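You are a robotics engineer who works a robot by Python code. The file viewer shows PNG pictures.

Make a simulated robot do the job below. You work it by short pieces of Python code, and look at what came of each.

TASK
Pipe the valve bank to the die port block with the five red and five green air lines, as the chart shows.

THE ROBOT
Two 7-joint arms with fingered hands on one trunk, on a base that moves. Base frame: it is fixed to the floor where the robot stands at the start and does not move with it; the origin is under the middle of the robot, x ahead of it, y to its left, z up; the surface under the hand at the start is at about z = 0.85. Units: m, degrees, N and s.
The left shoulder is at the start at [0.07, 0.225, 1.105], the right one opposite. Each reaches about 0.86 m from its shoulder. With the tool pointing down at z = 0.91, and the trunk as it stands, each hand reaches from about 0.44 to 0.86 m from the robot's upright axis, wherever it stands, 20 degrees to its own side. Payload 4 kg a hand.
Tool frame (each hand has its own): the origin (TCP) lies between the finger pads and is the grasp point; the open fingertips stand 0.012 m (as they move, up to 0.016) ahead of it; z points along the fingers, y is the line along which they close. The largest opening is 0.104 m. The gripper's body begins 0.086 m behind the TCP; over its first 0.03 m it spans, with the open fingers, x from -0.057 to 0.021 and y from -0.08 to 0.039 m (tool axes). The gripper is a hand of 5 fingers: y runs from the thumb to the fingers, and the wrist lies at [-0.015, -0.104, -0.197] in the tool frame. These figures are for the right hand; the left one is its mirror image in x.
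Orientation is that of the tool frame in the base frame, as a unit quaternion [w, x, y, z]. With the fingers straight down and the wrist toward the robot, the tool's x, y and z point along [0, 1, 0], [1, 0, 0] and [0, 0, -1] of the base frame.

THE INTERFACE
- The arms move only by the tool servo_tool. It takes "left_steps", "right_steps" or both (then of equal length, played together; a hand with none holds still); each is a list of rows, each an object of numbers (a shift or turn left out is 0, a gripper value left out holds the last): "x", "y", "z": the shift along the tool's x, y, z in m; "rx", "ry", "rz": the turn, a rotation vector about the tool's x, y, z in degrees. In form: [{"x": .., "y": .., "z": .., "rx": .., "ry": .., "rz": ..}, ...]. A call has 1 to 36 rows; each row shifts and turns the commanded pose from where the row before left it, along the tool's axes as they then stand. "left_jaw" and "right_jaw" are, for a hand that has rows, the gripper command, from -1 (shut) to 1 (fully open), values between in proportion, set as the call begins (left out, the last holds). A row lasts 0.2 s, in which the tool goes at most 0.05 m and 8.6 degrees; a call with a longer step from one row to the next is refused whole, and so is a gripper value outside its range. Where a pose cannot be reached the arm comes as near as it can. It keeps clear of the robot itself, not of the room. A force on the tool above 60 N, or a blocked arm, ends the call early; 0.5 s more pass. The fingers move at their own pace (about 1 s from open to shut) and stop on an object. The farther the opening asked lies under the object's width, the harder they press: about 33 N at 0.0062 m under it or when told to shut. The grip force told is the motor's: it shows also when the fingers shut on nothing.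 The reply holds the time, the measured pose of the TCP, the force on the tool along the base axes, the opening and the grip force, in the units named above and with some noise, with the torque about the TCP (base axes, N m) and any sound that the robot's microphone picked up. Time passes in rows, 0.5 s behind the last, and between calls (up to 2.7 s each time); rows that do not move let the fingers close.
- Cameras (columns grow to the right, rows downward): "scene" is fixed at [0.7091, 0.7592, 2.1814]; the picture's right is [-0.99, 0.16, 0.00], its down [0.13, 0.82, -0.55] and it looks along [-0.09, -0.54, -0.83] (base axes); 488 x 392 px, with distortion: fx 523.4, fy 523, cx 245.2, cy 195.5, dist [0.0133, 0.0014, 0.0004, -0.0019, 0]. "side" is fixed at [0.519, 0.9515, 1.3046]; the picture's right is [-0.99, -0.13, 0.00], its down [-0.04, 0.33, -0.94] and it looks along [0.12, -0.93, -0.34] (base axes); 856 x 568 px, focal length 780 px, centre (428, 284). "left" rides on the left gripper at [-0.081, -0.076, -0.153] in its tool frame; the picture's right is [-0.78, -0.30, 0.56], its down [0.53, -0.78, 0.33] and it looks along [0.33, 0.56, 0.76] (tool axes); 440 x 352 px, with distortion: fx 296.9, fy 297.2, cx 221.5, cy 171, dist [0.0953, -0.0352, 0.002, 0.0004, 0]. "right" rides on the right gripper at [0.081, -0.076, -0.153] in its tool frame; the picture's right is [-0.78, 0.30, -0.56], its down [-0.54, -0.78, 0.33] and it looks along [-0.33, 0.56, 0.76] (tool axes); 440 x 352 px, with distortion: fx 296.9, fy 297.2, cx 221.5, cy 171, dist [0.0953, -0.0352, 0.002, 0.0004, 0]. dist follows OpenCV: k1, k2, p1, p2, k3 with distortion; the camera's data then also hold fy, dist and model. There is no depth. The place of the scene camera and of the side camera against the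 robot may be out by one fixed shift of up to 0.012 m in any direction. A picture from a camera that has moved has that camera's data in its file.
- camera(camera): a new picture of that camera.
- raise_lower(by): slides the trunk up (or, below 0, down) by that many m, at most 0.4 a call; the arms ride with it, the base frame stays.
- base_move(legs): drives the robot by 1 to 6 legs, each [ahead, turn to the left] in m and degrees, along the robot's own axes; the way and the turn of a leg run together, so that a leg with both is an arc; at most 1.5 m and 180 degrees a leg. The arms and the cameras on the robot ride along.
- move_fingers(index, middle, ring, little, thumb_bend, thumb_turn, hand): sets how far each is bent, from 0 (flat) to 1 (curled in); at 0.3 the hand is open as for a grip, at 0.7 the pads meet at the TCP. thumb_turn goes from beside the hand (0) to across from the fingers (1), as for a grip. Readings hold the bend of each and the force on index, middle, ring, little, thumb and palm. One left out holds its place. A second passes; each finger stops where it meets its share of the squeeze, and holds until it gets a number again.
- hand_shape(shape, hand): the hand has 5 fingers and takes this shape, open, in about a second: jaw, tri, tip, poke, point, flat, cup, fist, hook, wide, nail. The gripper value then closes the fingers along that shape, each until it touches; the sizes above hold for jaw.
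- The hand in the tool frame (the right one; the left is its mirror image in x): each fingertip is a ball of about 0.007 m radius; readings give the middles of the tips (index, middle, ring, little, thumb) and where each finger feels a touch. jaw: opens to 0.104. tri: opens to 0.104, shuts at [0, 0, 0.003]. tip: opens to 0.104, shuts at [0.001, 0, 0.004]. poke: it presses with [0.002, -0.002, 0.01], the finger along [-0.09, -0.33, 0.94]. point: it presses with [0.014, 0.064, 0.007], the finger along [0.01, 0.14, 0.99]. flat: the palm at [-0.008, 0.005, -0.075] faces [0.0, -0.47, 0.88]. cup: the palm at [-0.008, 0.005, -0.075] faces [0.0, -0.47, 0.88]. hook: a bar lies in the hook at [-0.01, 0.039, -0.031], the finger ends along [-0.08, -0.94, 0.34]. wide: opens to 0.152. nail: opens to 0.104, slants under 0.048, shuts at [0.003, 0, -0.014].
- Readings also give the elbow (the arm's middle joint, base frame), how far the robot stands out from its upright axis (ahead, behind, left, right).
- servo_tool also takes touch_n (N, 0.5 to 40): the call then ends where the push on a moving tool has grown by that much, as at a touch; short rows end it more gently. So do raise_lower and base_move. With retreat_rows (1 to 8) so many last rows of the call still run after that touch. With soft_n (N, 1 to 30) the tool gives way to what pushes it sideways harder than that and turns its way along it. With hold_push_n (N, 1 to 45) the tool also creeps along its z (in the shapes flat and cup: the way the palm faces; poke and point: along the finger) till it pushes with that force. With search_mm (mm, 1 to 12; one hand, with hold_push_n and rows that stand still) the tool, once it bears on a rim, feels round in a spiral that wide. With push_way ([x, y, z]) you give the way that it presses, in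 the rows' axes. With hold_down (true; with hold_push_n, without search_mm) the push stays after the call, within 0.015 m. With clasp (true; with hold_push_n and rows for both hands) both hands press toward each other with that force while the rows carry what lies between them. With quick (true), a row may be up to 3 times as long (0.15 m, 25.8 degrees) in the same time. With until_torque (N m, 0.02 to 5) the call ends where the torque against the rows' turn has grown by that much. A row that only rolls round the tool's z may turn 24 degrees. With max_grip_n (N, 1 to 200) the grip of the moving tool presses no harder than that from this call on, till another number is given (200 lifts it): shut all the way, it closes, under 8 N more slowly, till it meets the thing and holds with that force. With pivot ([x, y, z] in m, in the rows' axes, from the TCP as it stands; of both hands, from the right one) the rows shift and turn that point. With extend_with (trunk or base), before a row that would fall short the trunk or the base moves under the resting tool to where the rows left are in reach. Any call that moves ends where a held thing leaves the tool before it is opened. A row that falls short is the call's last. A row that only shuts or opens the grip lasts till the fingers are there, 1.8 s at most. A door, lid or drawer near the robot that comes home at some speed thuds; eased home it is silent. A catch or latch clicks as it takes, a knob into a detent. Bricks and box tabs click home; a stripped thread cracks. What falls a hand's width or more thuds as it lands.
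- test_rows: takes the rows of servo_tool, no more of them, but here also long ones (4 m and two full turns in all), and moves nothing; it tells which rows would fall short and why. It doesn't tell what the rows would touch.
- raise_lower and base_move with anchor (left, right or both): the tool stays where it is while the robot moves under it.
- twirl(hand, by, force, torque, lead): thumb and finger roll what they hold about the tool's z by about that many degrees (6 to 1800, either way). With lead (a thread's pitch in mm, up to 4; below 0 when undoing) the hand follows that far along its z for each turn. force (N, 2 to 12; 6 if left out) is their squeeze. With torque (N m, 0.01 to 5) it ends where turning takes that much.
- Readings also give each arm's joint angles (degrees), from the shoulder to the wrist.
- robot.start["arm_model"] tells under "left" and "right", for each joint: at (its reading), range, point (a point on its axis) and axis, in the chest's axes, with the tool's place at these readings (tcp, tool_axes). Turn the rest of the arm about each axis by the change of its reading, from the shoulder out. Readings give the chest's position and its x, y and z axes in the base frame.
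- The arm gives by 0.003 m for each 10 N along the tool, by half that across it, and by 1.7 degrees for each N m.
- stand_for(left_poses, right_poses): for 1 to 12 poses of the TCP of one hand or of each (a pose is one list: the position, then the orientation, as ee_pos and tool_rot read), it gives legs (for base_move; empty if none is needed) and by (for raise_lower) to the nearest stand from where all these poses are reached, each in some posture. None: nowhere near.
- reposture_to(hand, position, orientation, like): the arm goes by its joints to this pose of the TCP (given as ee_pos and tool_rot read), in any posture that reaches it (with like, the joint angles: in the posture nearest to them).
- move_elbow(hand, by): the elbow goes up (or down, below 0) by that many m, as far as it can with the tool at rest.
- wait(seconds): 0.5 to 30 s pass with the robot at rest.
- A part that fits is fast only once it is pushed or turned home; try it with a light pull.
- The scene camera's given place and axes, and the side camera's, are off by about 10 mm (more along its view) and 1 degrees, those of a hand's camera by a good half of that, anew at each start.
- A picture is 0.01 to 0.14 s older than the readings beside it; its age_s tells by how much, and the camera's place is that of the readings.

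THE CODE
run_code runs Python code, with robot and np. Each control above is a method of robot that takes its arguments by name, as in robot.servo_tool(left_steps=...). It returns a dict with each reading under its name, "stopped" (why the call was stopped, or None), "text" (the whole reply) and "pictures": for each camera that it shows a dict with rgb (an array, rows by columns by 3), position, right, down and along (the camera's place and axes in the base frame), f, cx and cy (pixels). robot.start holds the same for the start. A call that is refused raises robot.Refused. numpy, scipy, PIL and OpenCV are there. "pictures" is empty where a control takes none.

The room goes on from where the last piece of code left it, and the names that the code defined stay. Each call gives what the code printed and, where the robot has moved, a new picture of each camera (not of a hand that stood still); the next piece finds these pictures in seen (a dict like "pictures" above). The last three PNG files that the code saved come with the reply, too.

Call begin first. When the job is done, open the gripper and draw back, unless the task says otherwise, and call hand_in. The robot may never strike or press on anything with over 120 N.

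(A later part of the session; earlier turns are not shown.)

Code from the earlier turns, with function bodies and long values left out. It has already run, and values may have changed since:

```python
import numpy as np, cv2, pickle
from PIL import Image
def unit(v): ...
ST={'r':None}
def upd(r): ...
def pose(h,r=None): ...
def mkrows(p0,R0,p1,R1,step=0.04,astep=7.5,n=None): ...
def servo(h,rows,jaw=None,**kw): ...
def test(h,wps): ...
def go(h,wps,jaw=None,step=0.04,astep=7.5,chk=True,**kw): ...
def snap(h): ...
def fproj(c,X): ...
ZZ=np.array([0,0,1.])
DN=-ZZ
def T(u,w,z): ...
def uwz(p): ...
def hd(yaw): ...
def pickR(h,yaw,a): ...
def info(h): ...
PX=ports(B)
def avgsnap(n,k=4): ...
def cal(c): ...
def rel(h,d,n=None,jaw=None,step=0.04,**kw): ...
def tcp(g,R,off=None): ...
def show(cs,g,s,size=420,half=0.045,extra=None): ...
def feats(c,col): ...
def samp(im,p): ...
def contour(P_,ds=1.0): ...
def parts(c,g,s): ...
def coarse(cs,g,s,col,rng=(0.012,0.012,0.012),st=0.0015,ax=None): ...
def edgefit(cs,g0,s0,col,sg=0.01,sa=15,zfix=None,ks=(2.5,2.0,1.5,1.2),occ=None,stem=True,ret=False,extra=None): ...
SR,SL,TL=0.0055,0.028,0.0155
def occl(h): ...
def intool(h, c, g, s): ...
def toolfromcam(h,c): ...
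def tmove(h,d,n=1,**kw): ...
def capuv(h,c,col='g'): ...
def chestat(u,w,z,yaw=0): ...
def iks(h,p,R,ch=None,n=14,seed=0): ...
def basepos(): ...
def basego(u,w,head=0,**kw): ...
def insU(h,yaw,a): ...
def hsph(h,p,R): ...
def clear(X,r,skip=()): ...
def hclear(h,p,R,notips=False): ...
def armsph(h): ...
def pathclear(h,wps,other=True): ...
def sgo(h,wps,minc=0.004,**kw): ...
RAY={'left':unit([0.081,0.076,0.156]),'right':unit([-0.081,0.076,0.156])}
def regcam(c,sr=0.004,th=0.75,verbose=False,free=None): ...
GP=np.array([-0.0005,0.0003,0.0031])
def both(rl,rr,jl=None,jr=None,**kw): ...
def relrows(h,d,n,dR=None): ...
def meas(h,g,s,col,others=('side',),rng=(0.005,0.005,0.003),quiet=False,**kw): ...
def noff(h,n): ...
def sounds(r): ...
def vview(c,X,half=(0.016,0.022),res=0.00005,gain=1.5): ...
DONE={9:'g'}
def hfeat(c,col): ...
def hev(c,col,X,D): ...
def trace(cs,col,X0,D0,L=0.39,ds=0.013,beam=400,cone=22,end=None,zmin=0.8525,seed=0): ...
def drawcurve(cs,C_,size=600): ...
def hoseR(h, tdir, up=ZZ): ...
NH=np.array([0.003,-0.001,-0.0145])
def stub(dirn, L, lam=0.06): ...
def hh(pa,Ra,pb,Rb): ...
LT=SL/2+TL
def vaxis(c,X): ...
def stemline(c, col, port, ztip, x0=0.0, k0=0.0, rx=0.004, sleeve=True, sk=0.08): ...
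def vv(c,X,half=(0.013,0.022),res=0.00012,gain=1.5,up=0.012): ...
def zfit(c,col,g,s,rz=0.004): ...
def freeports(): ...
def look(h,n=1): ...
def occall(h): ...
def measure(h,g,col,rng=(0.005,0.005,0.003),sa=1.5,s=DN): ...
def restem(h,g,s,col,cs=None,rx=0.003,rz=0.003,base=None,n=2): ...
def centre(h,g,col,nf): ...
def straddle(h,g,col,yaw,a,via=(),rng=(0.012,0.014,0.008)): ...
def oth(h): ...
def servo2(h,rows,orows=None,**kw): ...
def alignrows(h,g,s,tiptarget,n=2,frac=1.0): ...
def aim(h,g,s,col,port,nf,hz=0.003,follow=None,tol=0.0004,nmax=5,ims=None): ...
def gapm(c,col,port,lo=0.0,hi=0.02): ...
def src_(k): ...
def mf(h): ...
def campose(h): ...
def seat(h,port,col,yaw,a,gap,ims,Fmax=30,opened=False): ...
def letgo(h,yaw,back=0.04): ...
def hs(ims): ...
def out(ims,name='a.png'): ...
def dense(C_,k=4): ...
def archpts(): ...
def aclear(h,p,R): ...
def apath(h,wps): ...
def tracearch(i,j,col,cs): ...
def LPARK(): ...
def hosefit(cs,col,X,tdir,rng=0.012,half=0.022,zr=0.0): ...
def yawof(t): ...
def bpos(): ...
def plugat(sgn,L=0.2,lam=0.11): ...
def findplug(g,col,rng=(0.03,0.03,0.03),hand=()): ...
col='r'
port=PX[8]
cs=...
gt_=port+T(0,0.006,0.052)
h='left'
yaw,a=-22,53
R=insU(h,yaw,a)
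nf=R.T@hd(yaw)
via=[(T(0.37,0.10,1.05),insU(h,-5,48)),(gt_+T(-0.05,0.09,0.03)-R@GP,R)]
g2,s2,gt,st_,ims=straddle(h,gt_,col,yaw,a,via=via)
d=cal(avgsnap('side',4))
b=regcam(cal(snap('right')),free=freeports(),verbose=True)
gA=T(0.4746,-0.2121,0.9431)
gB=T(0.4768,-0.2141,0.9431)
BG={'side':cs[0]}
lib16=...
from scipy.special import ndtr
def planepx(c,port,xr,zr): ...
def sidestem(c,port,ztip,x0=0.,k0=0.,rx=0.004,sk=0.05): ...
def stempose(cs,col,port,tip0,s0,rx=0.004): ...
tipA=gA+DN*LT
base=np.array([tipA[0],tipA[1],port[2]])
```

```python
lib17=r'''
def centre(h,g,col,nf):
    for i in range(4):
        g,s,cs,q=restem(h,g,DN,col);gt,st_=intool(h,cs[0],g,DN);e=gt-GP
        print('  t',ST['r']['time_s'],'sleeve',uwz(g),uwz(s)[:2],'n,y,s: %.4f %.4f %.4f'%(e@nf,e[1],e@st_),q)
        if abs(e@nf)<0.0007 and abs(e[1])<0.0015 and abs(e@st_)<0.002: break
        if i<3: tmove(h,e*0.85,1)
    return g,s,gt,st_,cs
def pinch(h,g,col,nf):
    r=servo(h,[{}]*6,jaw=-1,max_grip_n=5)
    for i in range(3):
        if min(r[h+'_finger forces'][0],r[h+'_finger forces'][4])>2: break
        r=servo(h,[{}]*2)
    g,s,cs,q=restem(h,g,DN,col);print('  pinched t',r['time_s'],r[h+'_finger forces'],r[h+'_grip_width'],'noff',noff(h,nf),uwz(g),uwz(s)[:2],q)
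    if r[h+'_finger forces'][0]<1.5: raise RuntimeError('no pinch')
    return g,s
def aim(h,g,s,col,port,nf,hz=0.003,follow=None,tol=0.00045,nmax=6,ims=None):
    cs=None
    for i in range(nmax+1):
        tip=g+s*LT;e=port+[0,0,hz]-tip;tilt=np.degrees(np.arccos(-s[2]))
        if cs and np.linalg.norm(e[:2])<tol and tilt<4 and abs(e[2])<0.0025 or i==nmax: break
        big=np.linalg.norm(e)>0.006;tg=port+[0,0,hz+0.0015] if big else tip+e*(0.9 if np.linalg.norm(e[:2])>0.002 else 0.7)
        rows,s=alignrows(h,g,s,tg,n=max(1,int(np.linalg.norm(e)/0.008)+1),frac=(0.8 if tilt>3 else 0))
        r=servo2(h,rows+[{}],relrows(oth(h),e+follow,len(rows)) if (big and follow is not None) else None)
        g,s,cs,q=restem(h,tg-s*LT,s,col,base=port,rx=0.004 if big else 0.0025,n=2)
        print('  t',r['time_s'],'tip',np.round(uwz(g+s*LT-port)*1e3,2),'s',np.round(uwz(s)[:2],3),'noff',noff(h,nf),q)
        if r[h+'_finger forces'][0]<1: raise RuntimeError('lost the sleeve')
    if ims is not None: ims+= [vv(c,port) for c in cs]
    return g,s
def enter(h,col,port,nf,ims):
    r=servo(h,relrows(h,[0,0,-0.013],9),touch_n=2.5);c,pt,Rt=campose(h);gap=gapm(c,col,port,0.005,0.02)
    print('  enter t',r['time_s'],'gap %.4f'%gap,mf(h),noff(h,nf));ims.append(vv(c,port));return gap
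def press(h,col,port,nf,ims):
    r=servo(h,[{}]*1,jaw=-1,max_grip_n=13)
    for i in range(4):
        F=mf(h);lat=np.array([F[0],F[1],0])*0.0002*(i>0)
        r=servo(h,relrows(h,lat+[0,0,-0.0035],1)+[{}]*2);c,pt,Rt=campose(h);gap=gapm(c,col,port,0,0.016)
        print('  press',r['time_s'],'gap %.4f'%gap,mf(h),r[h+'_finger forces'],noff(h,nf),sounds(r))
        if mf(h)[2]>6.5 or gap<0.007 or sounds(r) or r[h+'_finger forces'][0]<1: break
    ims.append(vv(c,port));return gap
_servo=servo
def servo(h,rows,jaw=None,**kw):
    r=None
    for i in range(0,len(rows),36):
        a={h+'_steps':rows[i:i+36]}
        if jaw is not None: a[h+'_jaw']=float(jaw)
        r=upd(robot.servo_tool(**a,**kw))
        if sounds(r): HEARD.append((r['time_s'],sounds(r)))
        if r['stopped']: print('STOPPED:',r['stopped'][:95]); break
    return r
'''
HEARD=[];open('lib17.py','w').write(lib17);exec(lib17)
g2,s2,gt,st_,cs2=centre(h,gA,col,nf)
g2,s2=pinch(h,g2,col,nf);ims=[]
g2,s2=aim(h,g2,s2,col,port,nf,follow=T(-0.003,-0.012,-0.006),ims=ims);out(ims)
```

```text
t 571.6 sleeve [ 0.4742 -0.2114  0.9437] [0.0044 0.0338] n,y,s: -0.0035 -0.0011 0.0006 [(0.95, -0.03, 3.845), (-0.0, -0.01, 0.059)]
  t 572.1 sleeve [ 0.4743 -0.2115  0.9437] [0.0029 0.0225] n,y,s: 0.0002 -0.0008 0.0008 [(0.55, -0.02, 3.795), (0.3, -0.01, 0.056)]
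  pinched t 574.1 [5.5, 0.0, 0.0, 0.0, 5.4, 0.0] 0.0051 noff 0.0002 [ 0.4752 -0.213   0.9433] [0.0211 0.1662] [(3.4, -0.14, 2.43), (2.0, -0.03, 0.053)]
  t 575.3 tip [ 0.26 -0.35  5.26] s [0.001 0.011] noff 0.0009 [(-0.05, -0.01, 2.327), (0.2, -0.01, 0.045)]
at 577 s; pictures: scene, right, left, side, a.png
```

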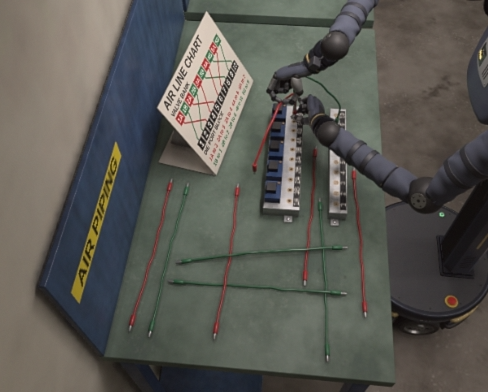

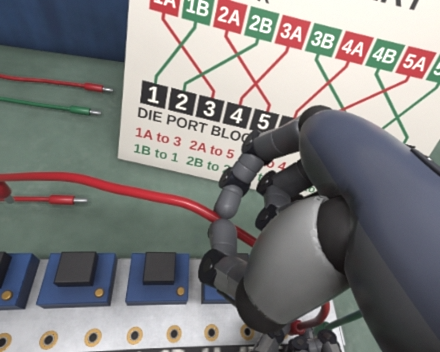

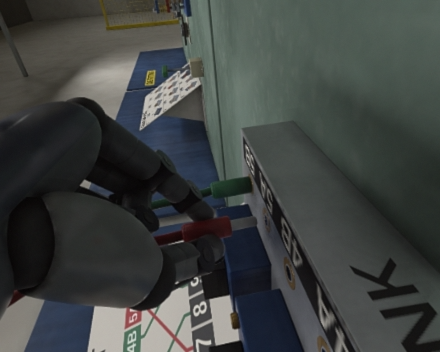

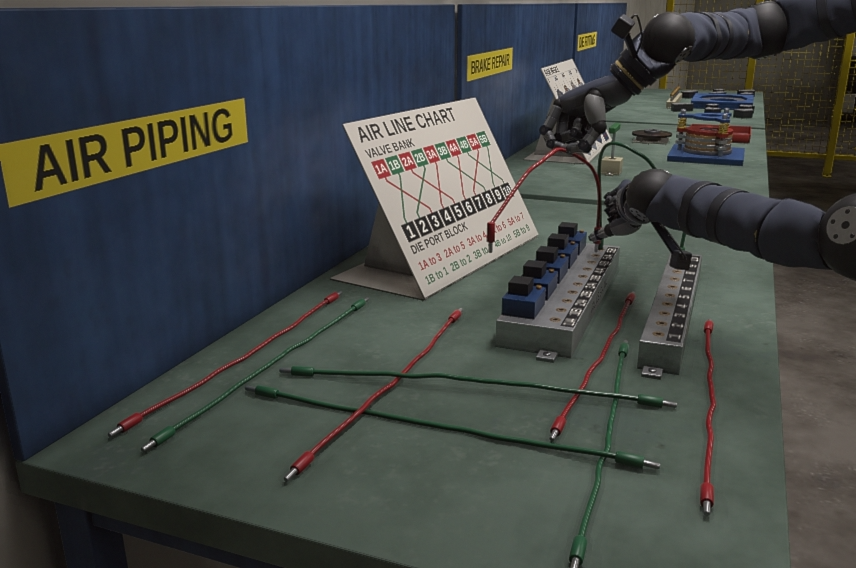

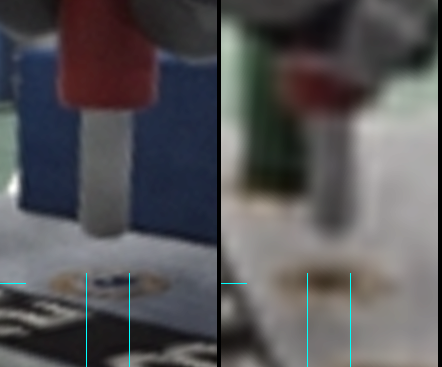

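```python
p,R=pose(h);print(hclear(h,p+[0,0,-0.016],R,True),aclear(h,p,R))
ims=[];gap=enter(h,col,port,nf,ims)
if gap<0.0125: gap=press(h,col,port,nf,ims)
out(ims)
```

```text
(0.0085, 'die', 'cam') (0.016, 'itip', array([ 0.477, -0.26 ,  0.926]))
STOPPED: stopped in row 6 (left hand): the force on the tool changed by as much as was asked; the comman
  enter t 578.6 gap 0.0157 [0.9 1.2 0.7] 0.0009
at 579 s; pictures: scene, left, side, a.png
```

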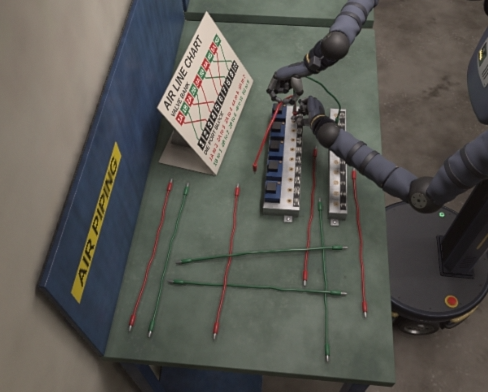

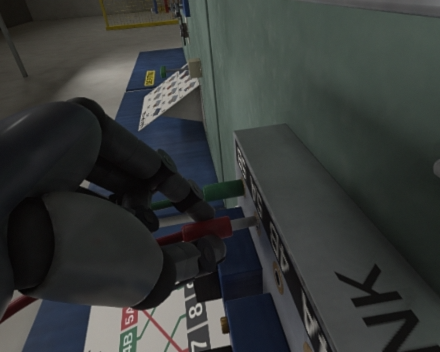

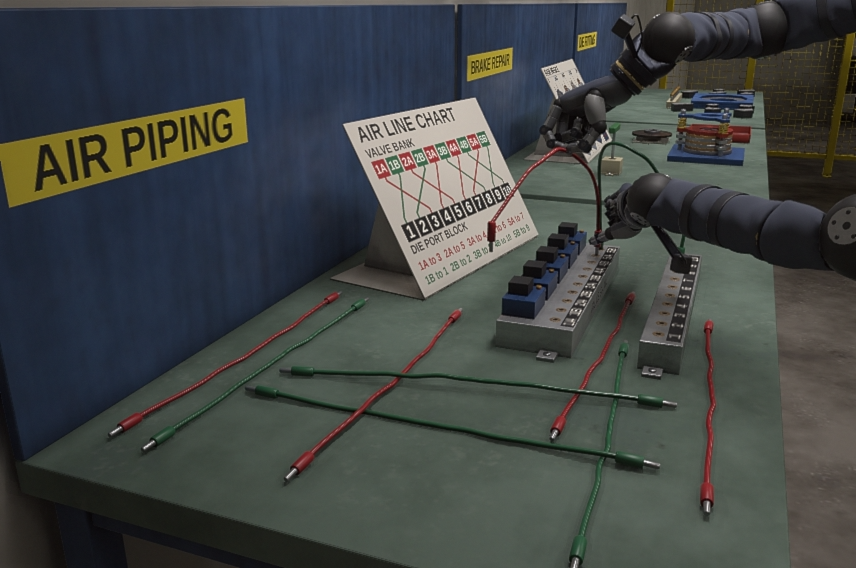

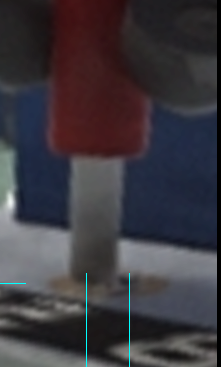

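```python
lib18=r'''
def hop(h,col,port,nf,s,ims,n=4):
    for i in range(n):
        cs=look(h,2);tip,s,q=stempose(cs,col,port,port+[0,0,0.0003],s,0.003);e=port-tip;e[2]=0
        print('  miss',np.round(uwz(-e)*1e3,2),np.round(uwz(s)[:2],3),q,'noff',noff(h,nf));ims+=[vv(c,port) for c in cs]
        p,R=pose(h);up=ZZ*0.003
        servo(h,mkrows(p,R,p+up+0.4*e,R)+mkrows(p,R,p+0.45*e,R))
        r=servo(h,relrows(h,[0,0,-0.011],8),touch_n=2.5);c,pt,Rt=campose(h);gap=gapm(c,col,port,0.005,0.02)
        print('  hop t',r['time_s'],'gap %.4f'%gap,mf(h))
        if gap<0.0128: ims.append(vv(c,port));break
        if r[h+'_finger forces'][0]<1: raise RuntimeError('lost the sleeve')
    return gap
'''
open('lib18.py','w').write(lib18);exec(lib18)
ims=[];gap=hop(h,col,port,nf,s2,ims,3)
if gap<0.0128: gap=press(h,col,port,nf,ims)
out(ims)
```

```text
miss [-0.75 -1.68 -0.  ] [-0.003 -0.022] [(-1.7, 0.02, 2.541), (-1.0, -0.0, 0.036)] noff 0.0009
STOPPED: stopped in row 7 (left hand): the force on the tool changed by as much as was asked; the comman
  hop t 581.6 gap 0.0101 [ 0.7 -0.5  1.7]
  press 583.2 gap 0.0084 [-0.38 -0.7   4.62] [13.4, 0.0, 0.1, 0.0, 12.7, 0.1] 0.001 []
  press 583.8 gap 0.0059 [-0.7  -0.52  5.74] [13.4, 0.0, 0.1, 0.0, 12.7, 0.0] 0.0008 []
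at 584 s; pictures: scene, left, side, a.png
```

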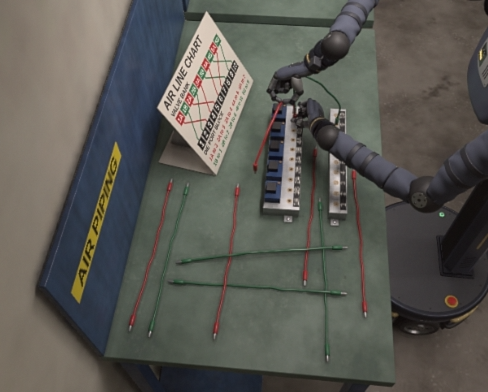

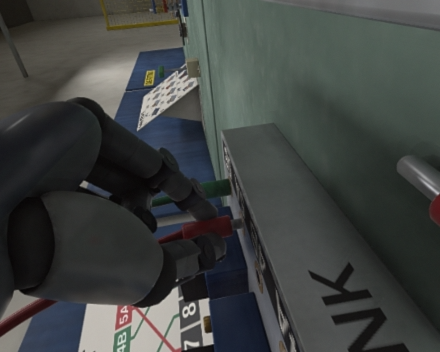

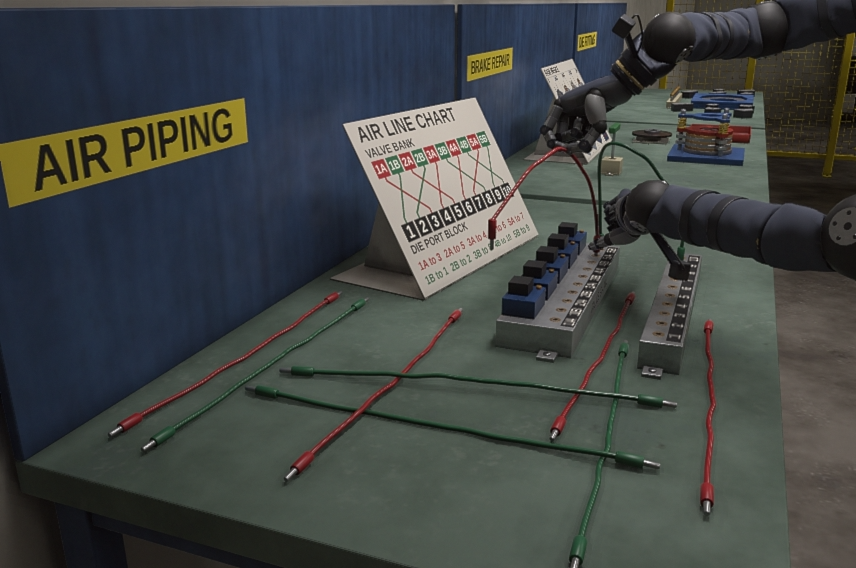

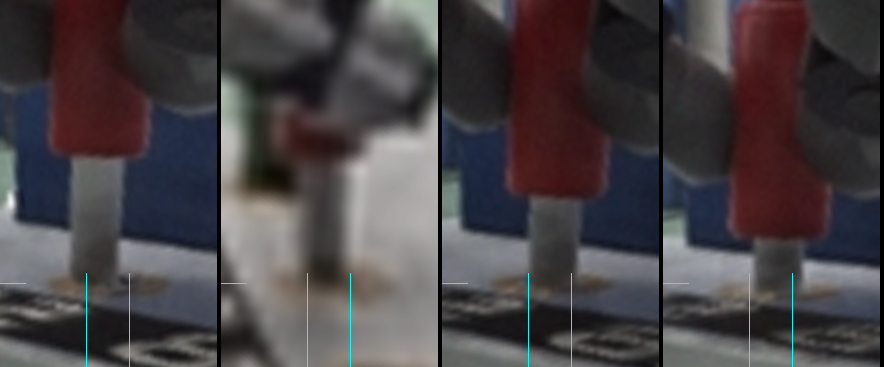

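```python
lib19=r'''
def snapped(t0): return any(t>t0 and any('snap' in x for x in s_) for t,s_ in HEARD)
def seat(h,port,col,yaw,a,gap,ims,Fmax=26,opened=False,bias=np.zeros(3),t0=None):
    R=insU(h,yaw,a);t0=ST['r']['time_s'] if t0 is None else t0
    if not opened:
        servo(h,relrows(h,[0,0,min(0.004,max(0,mf(h)[2])*0.0003)],1)+[{}],jaw=-0.6,max_grip_n=200)
    gp=port+[0,0,gap+SL+0.0045]+bias
    go(h,[(gp-R@GP,R)],step=0.008,astep=5,chk=False)
    for i in range(4):
        c,pt,Rt=campose(h);e=gp-(pt+Rt@GP)
        if np.linalg.norm(e[:2])<0.0007 and abs(e[2])<0.0012 or i==3: break
        servo(h,relrows(h,e*0.75,1))
    r=servo(h,[{}]*4,jaw=-1,max_grip_n=200);print('  shoulder err',np.round(uwz(e)*1e3,1),'shut',r[h+'_finger forces'],r[h+'_grip_width'],mf(h),'noff',noff(h,R.T@hd(yaw)))
    for i in range(8):
        if snapped(t0): break
        F=mf(h);lat=np.array([F[0],F[1],0])*0.0002
        r=servo(h,relrows(h,lat+[0,0,-0.005 if F[2]<11 else -0.003],1)+[{}]*2);c,pt,Rt=campose(h);gap=gapm(c,col,port,0,0.012);o=pt+Rt@GP-port
        print('  ',r['time_s'],np.round(uwz(o)*1e3,1),'gap %.4f'%gap,np.round(uwz(mf(h)),1),r[h+'_finger forces'],r[h+'_grip_width'],sounds(r))
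        ims.append(vv(c,port,half=(0.013,0.03),up=0.018,res=0.00016))
        if mf(h)[2]>Fmax or r['stopped'] or o[2]<gap+SL-0.0085 or np.linalg.norm(o[:2])>0.008 or np.linalg.norm(mf(h)[:2])>8: break
    servo(h,relrows(h,[0,0,0.009],2));servo(h,[{}]*2,jaw=-0.6,max_grip_n=200)
    c,pt,Rt=campose(h);gap=gapm(c,col,port,0,0.012);ims.append(vv(c,port,half=(0.013,0.03),up=0.018,res=0.00016))
    print('  seat',snapped(t0),'gap %.4f'%gap);return snapped(t0),gap
'''
open('lib19.py','w').write(lib19);exec(lib19)
ims=[];ok,gap=seat(h,port,col,-25,42,gap,ims);out(ims)
```

```text
shoulder err [-0.8  0.4  0.6] shut [3.7, 0.0, 0.0, 0.1, 2.3, 0.0] 0.0 [0.12 0.4  1.06] noff -0.001
   590.3 [ 1.3 -0.8 37.4] gap 0.0064 [0.3 0.8 6.9] [5.0, 0.1, 0.1, 0.0, 3.8, 0.0] 0.0 []
   591.6 [ 1.2 -1.2 36. ] gap 0.0054 [ 0.2  1.6 11.2] [6.6, 0.0, 0.0, 0.0, 5.3, 0.0] 0.0 []
   592.7 [ 0.6 -1.1 35.4] gap 0.0043 [-0.1  1.9 14.3] [8.1, 0.0, 0.0, 0.0, 6.6, 0.1] 0.0 []
   594.7 [-0.1 -0.2 32.1] gap 0.0004 [-1.8  2.6 15. ] [7.3, 0.1, 0.0, 0.1, 5.3, 0.0] 0.0 ['heard: snap']
  seat True gap -0.0010
at 599 s; pictures: scene, left, side, a.png
```

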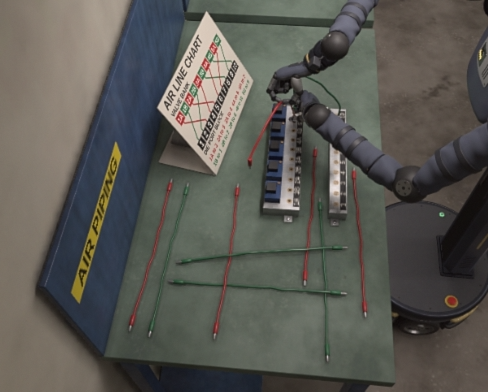

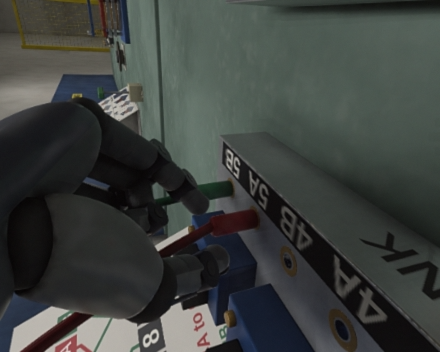

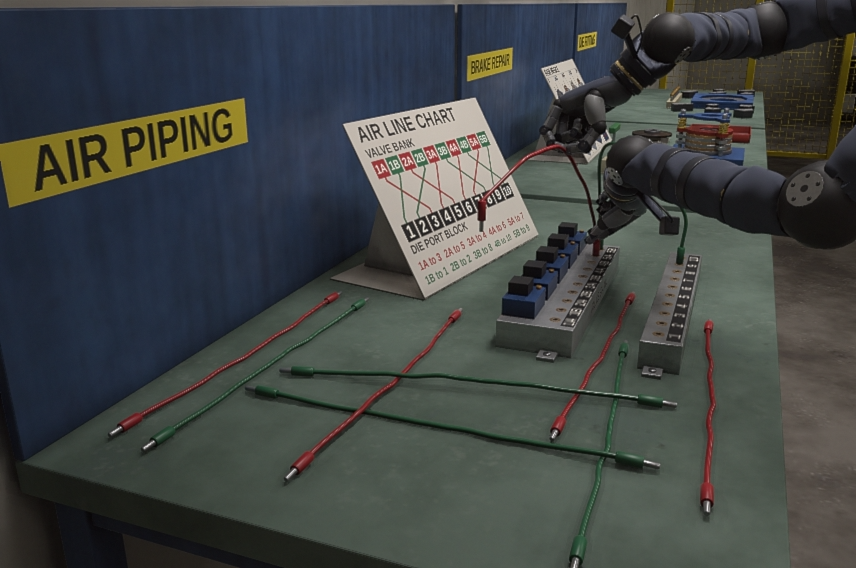

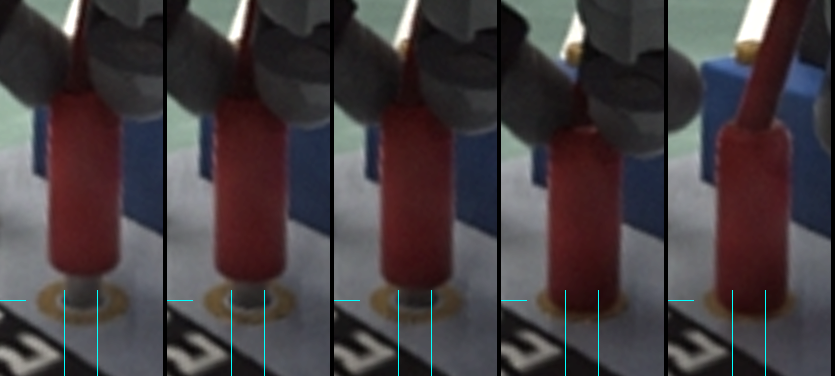

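```python
DONE[8]='r'
def retreatA(yaw):
    rel('left',-0.035*hd(yaw)+T(0,0.004,0.006),n=3);p,R=pose('left')
    sgo('left',[(p+T(-0.03,0.12,0.03),R),LPARK()],step=0.035)
retreatA(-25)
BG['side']=cal(avgsnap('side',4));port=PX[16];print(uwz(bpos()))
R1=pickR('right',-60,110);R2=pickR('right',-18,100);R3=pickR('right',-18,90)
wps=[(tcp(T(0.485,-0.16,1.085),R1,NH),R1),(tcp(T(0.465,-0.178,1.075),R2,NH),R2),(tcp(T(0.465,-0.178,1.075),R3,NH),R3)]
print(apath('right',wps),test('right',wps))
sgo('right',wps,step=0.01,astep=3.5);upd(robot.wait(seconds=3));info('right')
g0=plugat(1,0.205,0.12);g1,s1,cs=findplug(g0,col);print(uwz(g0),uwz(g1),s1,uwz(g1-port));out([show(cs,g1,DN,350,0.06)])
```

```text
[ 0.5176 -0.1265  1.0838]
(0.02, 'tmcp', array([ 0.455, -0.234,  1.079])) every row is in reach
right fingertips at the last pose, as now bent (base frame): [[0.409, -0.278, 1.075], [0.417, -0.292, 1.121], [0.431, -0.302, 1.128], [0.44, -0.309, 1.132], [0.404, -0.292, 1.077]]
right uwz [ 0.4665 -0.1791  1.0602] q [75.9, 34.6, -84.7, 87.2, 94.0, -52.7, -26.1] elb [ 0.2421 -0.5104  1.2802] F [0.1, -0.2, 1.1] w 0.0 ff [0.0, 0.0, 0.1, 0.0, 0.0, 0.0] chest [-0.0972 -0.1109  1.3475]
[ 0.3187 -0.1324  0.9364] [ 0.3202 -0.0984  0.9524] 1.16049063205719 [-0.0211  0.0476  0.0621]
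at 615 s; pictures: scene, right, left, side, a.png
```

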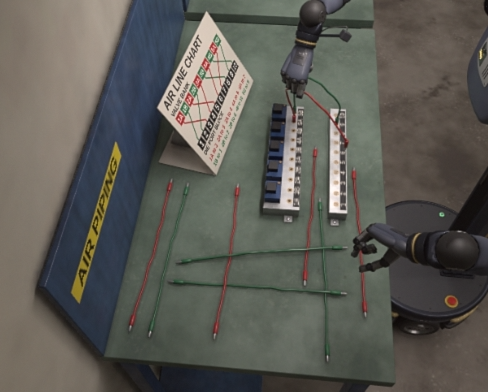

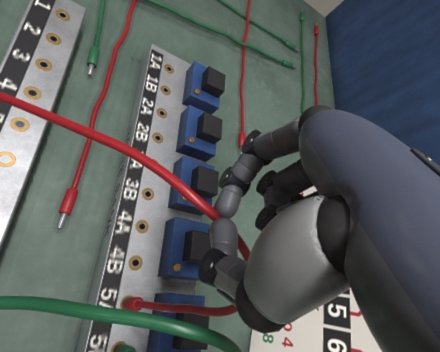

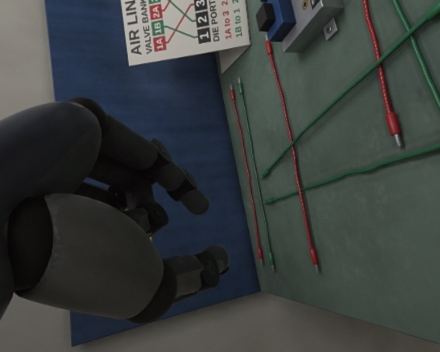

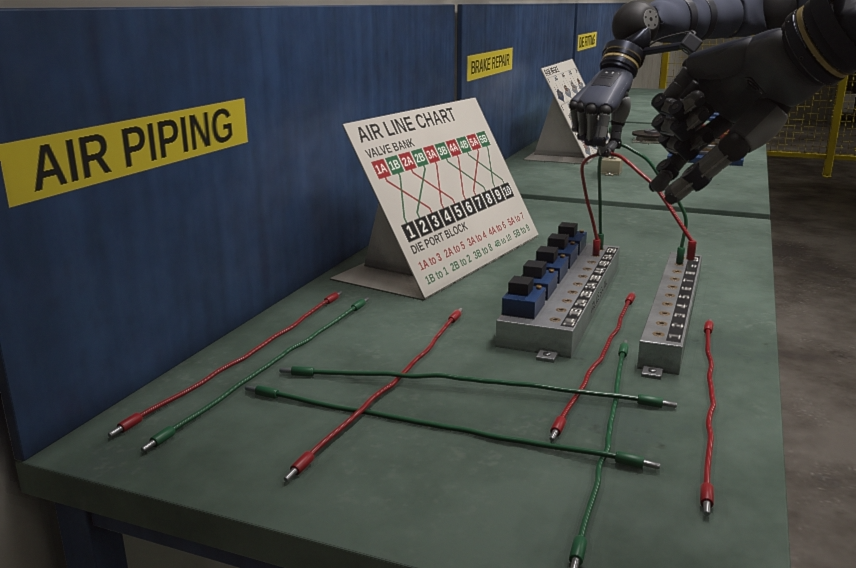

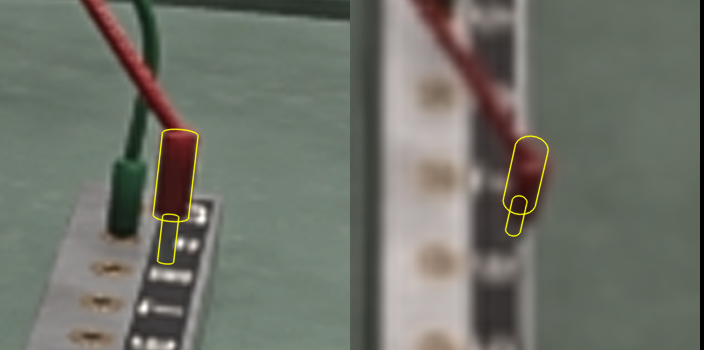

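```python
R3=pickR('right',-4,82)
wps=[(tcp(T(0.472,-0.178,1.082),R3,NH),R3)];print(apath('right',wps))
sgo('right',wps,step=0.01,astep=3);upd(robot.wait(seconds=3));info('right')
g1,s1,cs=findplug(T(0.325,-0.13,0.948),col);print(uwz(g1),s1,uwz(g1-port));out([show(cs,g1,DN,350,0.06)])
yaw,a=0,54;R=insU('left',yaw,a);via=[(T(0.33,0.12,1.07),insU(h,5,45)),(g1+T(-0.035,0.08,0.04)-R@GP,R)]
w_=via+[(g1-R@(GP+0.045*RAY[h]),R),(g1-R@GP,R)];print(test(h,w_)[:300],apath(h,w_),pathclear(h,w_))
```

```text
(0.019, 'tip_', array([ 0.452, -0.233,  1.078]))
right uwz [ 0.4785 -0.1766  1.0697] q [75.5, 33.3, -82.2, 85.0, 96.6, -55.0, -44.5] elb [ 0.2474 -0.507   1.2752] F [0.1, -0.8, 0.3] w 0.0 ff [0.0, 0.0, 0.0, 0.0, 0.0, 0.1] chest [-0.0972 -0.1109  1.3475]
[ 0.3225 -0.1305  0.949 ] 1.1301032900810242 [-0.0188  0.0155  0.0587]
every row is in reach
left fingertips at the last pose, as now bent (base frame): [[0.279, -0.223, 0.95], [0.249, -0.192, 0.987], [0.254, -0.19, 1.005], [0.255, -0.19, 1.019], [0.287, -0.188, 0.951]] (0.064, 'ipip', array([ 0.338, -0.228,  0.952])) (0.065, 'die', 'ipip')
at 620 s; pictures: scene, right, side, a.png
```

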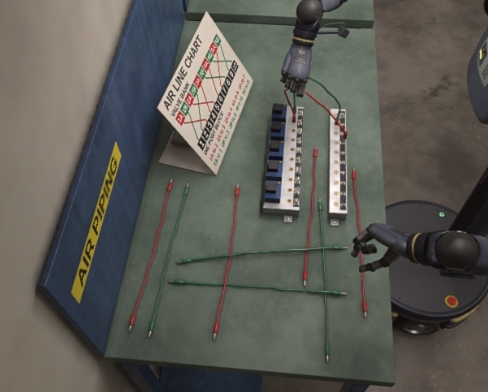

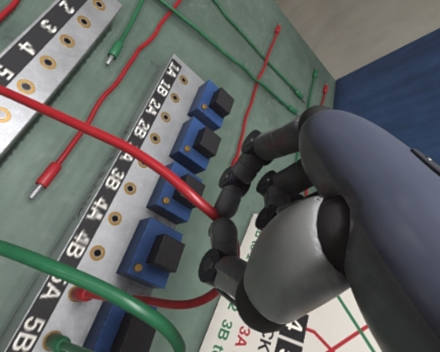

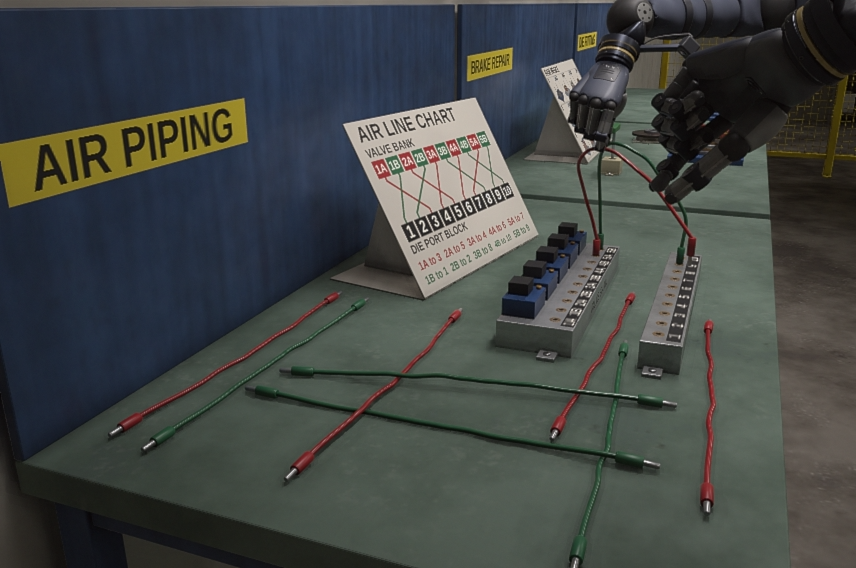

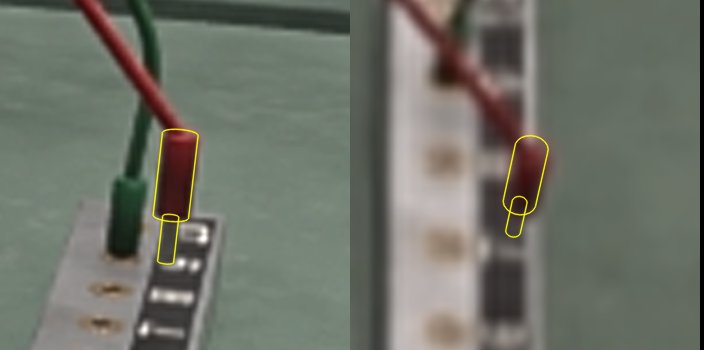

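```python
nf=R.T@hd(yaw)
g2,s2,gt,st_,ims=straddle(h,g1,col,yaw,a,via=via)
out(ims,'b.png')
g2,s2=pinch(h,g2,col,nf);ims=[]
e=port+[0,0,0.003]-(g2+s2*LT)
g2,s2=aim(h,g2,s2,col,port,nf,follow=T(-0.005,0,-0.024)-e,ims=ims,hz=0.002);out(ims)
```

```text
t 626.0 sleeve [ 0.3221 -0.1287  0.9495] [0.0036 0.0098] tool [0.0185 0.0153 0.0399] 0.39 [134, 58] 1.21
  t 628.1 sleeve [ 0.322  -0.1284  0.9499] [-0. -0.] n,y,s: 0.0008 0.0001 -0.0005 [(0.25, 0.0, 3.97), (-0.1, 0.0, 0.055)]
  t 628.4 sleeve [ 0.322  -0.1284  0.9499] [-0. -0.] n,y,s: 0.0004 0.0002 -0.0005 [(0.0, 0.0, 3.99), (0.0, 0.0, 0.056)]
  pinched t 630.6 [4.1, 0.0, 0.0, 0.0, 4.2, 0.1] 0.0117 noff 0.0009 [ 0.3216 -0.1304  0.9499] [0.0049 0.0792] [(0.25, -0.07, 3.125), (-0.2, -0.01, 0.04)]
  t 632.0 tip [ 2.11 -1.87  2.3 ] s [ 0.063 -0.011] noff 0.0008 [(-0.8, -0.02, 3.463), (2.0, -0.07, 0.061)]
  t 632.6 tip [-2.22  2.1   2.65] s [-0.049  0.025] noff 0.0006 [(0.92, -0.0, 3.775), (-2.1, 0.06, 0.032)]
  t 633.0 tip [-1.11  0.03  1.73] s [-0.041  0.009] noff 0.0003 [(-0.46, 0.01, 3.534), (-1.11, 0.04, 0.047)]
  t 633.6 tip [0.45 0.24 1.35] s [-0.041  0.009] noff 0.0007 [(0.41, 0.01, 3.58), (0.47, 0.04, 0.057)]
  t 634.2 tip [-0.57  0.13  2.19] s [-0.041  0.009] noff 0.0001 [(-0.13, 0.01, 3.489), (-0.56, 0.04, 0.049)]
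  t 634.7 tip [-0.58  0.18  2.23] s [-0.041  0.009] noff 0.001 [(-0.09, 0.01, 3.468), (-0.57, 0.04, 0.051)]
at 635 s; pictures: scene, right, left, side, b.png, a.png
```

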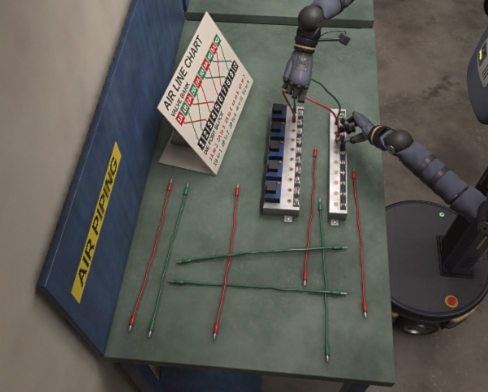

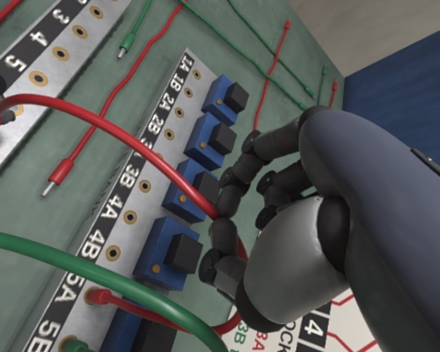

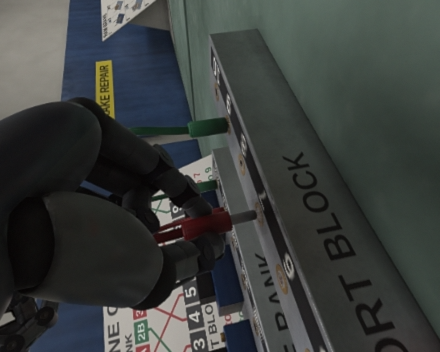

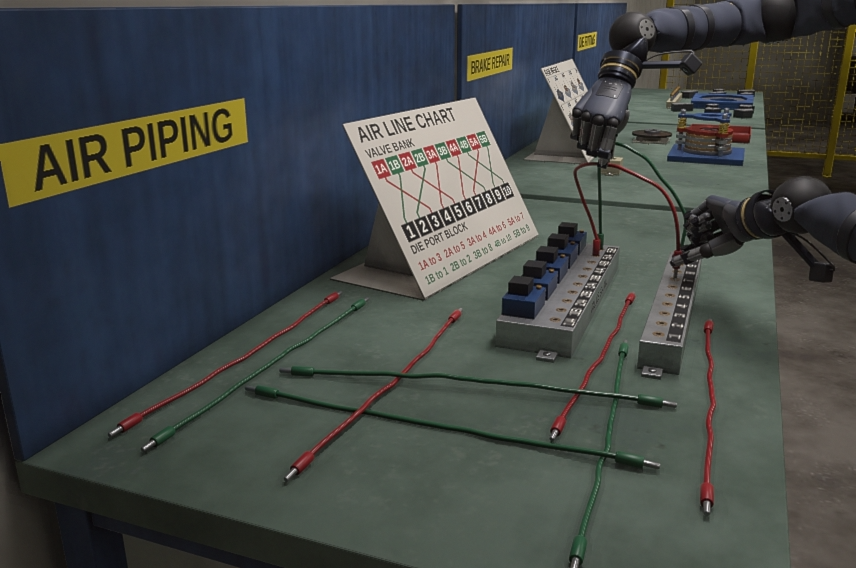

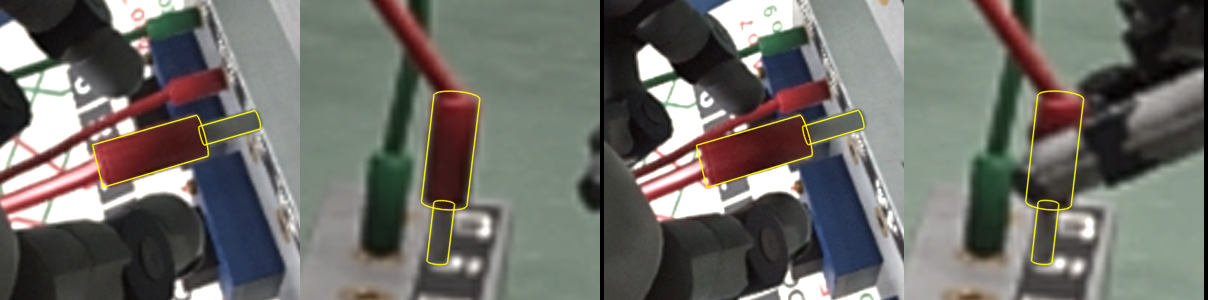

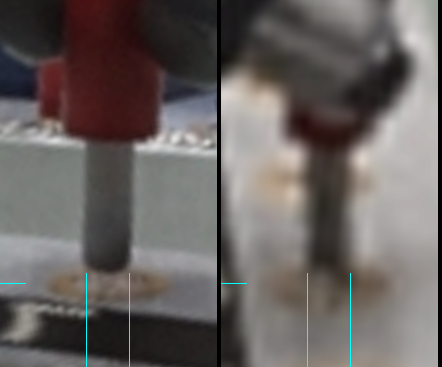

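```python
ims=[];gap=enter(h,col,port,nf,ims)
if gap>=0.0128: gap=hop(h,col,port,nf,s2,ims,3)
if gap<0.0128:
    gap=press(h,col,port,nf,ims);out(ims,'b.png');ims=[]
    if gap<0.009:
        rel('right',T(-0.008,0,0.003),n=1)
        ok,gap=seat(h,port,col,0,42,gap,ims)
out(ims)
```

```text
STOPPED: stopped in row 8 (left hand): the force on the tool changed by as much as was asked; the comman
  enter t 636.7 gap 0.0108 [-0.6  0.1  0.5] 0.0001
  press 638.1 gap 0.0088 [-0.16  0.64  3.56] [10.9, 0.1, 0.0, 0.0, 11.2, 0.1] -0.0 []
  press 638.8 gap 0.0071 [-0.43 -0.16  4.79] [11.2, 0.0, 0.1, 0.0, 11.2, 0.1] 0.0003 []
  press 639.5 gap 0.0055 [-0.44  0.56  7.55] [11.5, 0.0, 0.0, 0.0, 11.6, 0.1] 0.0004 []
  shoulder err [ 0.1 -0.4 -0.9] shut [0.5, 0.0, 0.1, 0.0, 0.1, 0.1] 0.0 [-0.85 -0.33  1.7 ] noff None
   646.1 [-0.5 -0.4 39.8] gap 0.0054 [-1.2 -0.3 10. ] [1.6, 0.0, 0.0, 0.0, 0.3, 0.0] 0.0 []
   646.8 [-0.4 -0.8 38.2] gap 0.0047 [-1.8 -0.2 15.2] [3.3, 0.0, 0.0, 0.0, 1.2, 0.0] 0.0 []
   647.7 [-0.5 -1.1 34.2] gap 0.0006 [-1.2 -0.1 13.6] [2.6, 0.0, 0.1, 0.0, 1.5, 0.0] 0.0 ['heard: snap']
  seat True gap -0.0004
at 650 s; pictures: scene, right, left, side, b.png, a.png
```

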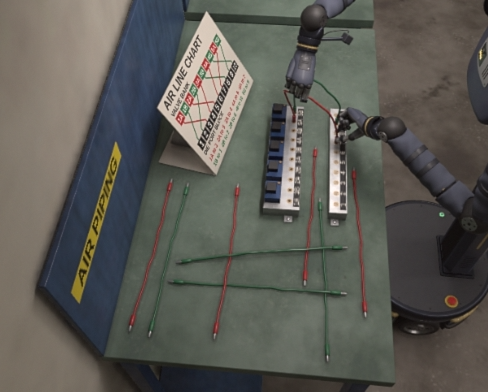

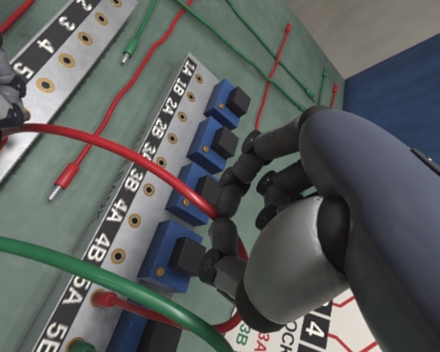

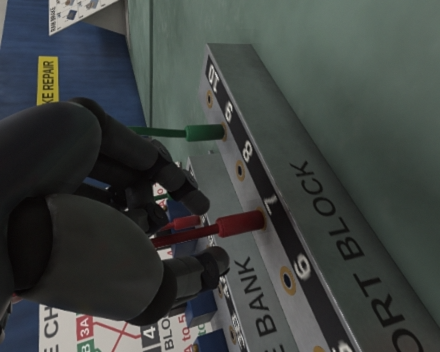

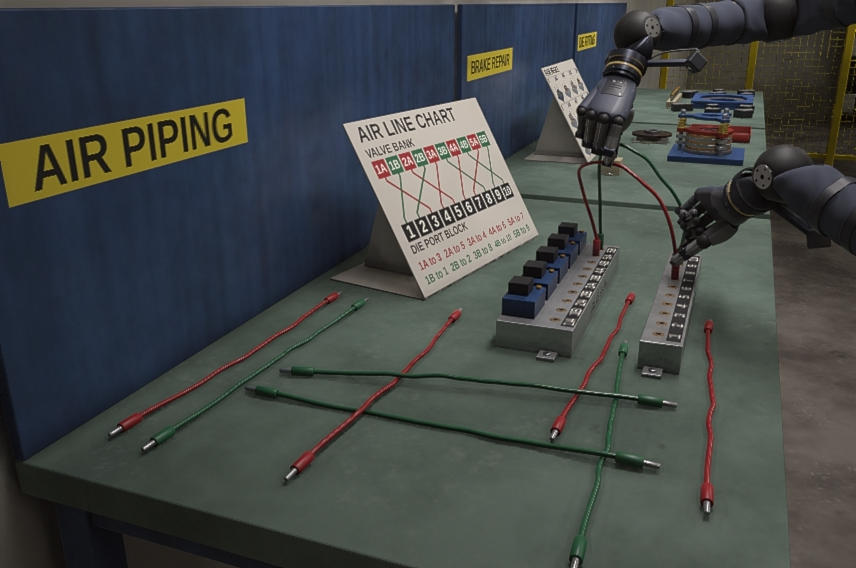

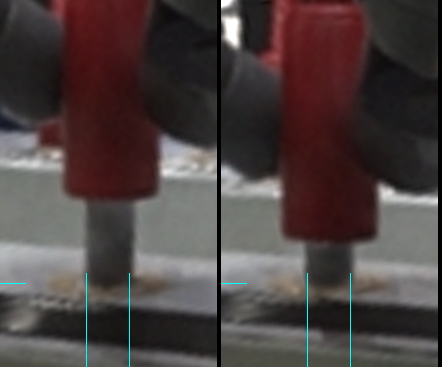

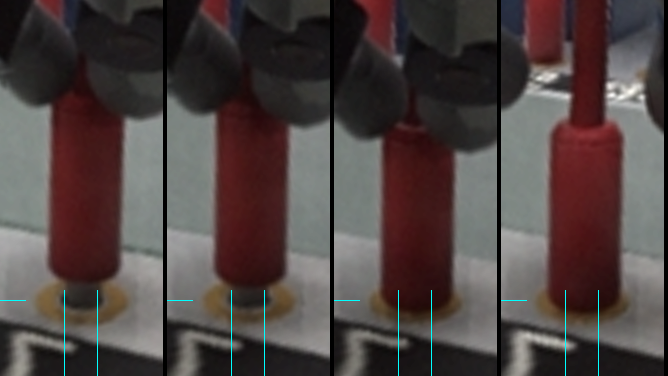

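```python
DONE[16]='r'
def retreatD(yaw=0):
    rel('left',-0.035*hd(yaw)+T(0,0.004,0.008),n=3);p,R=pose('left')
    sgo('left',[(p+T(0,0.11,0.05),R),LPARK()],step=0.035)
def release(X,R):
    go('right',[(tcp(X,R,NH),R)],step=0.008,astep=4,touch_n=6);print('B force',mf('right'))
    r=servo('right',[{}]*4,jaw=-0.6,max_grip_n=200);rel('right',[0,0,0.10],step=0.015);print(mf('right'),sounds(ST['r']))
retreatD()
R=pickR('right',-20,90);X=T(0.425,-0.195,1.072);print(aclear('right',tcp(X,R,NH),R))
release(X,R);upd(robot.wait(seconds=1.5))
cs=[cal(avgsnap('scene')),cal(avgsnap('side',2)),cal(snap('right'))]
Cv,sc_=tracearch(8,16,'r',cs);print(sc_);print(np.round(uwz(Cv[::3]),3));Cg,sg_=tracearch(9,18,'g',cs)
Image.fromarray(drawcurve(cs,np.vstack([Cv,Cg]),450)).save('a.png')
for yaw in(-22,-30,-38):
  for a in(42,53):
    R=insU('left',yaw,a);print(yaw,a,[(aclear('left',PX[7]+[0,0,z]-R@GP,R)) for z in(0.022,0.05)])
```

```text
(-0.002, 'tip_', array([ 0.422, -0.228,  1.068]))
B force [ 0.3 -0.8  0.6]
[ 0.9  0.3 -0.5] []
2.8079317487565554
[[ 0.476 -0.222  0.919]
 [ 0.479 -0.233  0.957]
 [ 0.482 -0.239  0.995]
 [ 0.481 -0.235  1.033]
 [ 0.464 -0.217  1.062]
 [ 0.433 -0.199  1.075]
 [ 0.402 -0.181  1.062]
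 [ 0.379 -0.164  1.036]
 [ 0.359 -0.157  1.003]
 [ 0.348 -0.151  0.966]
 [ 0.343 -0.146  0.928]]
-22 42 [(0.009, 'rpip', array([ 0.478, -0.23 ,  0.947])), (0.01, 'palm1', array([ 0.381, -0.165,  1.038]))]
-22 53 [(0.016, 'rpip', array([ 0.477, -0.229,  0.944])), (0.008, 'palm1', array([ 0.368, -0.16 ,  1.02 ]))]
-30 42 [(0.012, 'rpip', array([ 0.478, -0.23 ,  0.947])), (0.016, 'palm1', array([ 0.381, -0.165,  1.038]))]
-30 53 [(0.017, 'itip', array([ 0.476, -0.222,  0.91 ])), (0.015, 'palm2', array([ 0.39 , -0.171,  1.05 ]))]
-38 42 [(0.016, 'rpip', array([ 0.477, -0.229,  0.944])), (0.022, 'lpip', array([ 0.482, -0.239,  0.995]))]
-38 53 [(0.018, 'itip', array([ 0.476, -0.222,  0.91 ])), (0.022, 'itip', array([ 0.477, -0.225,  0.932]))]
at 662 s; pictures: scene, right, left, side, a.png
```

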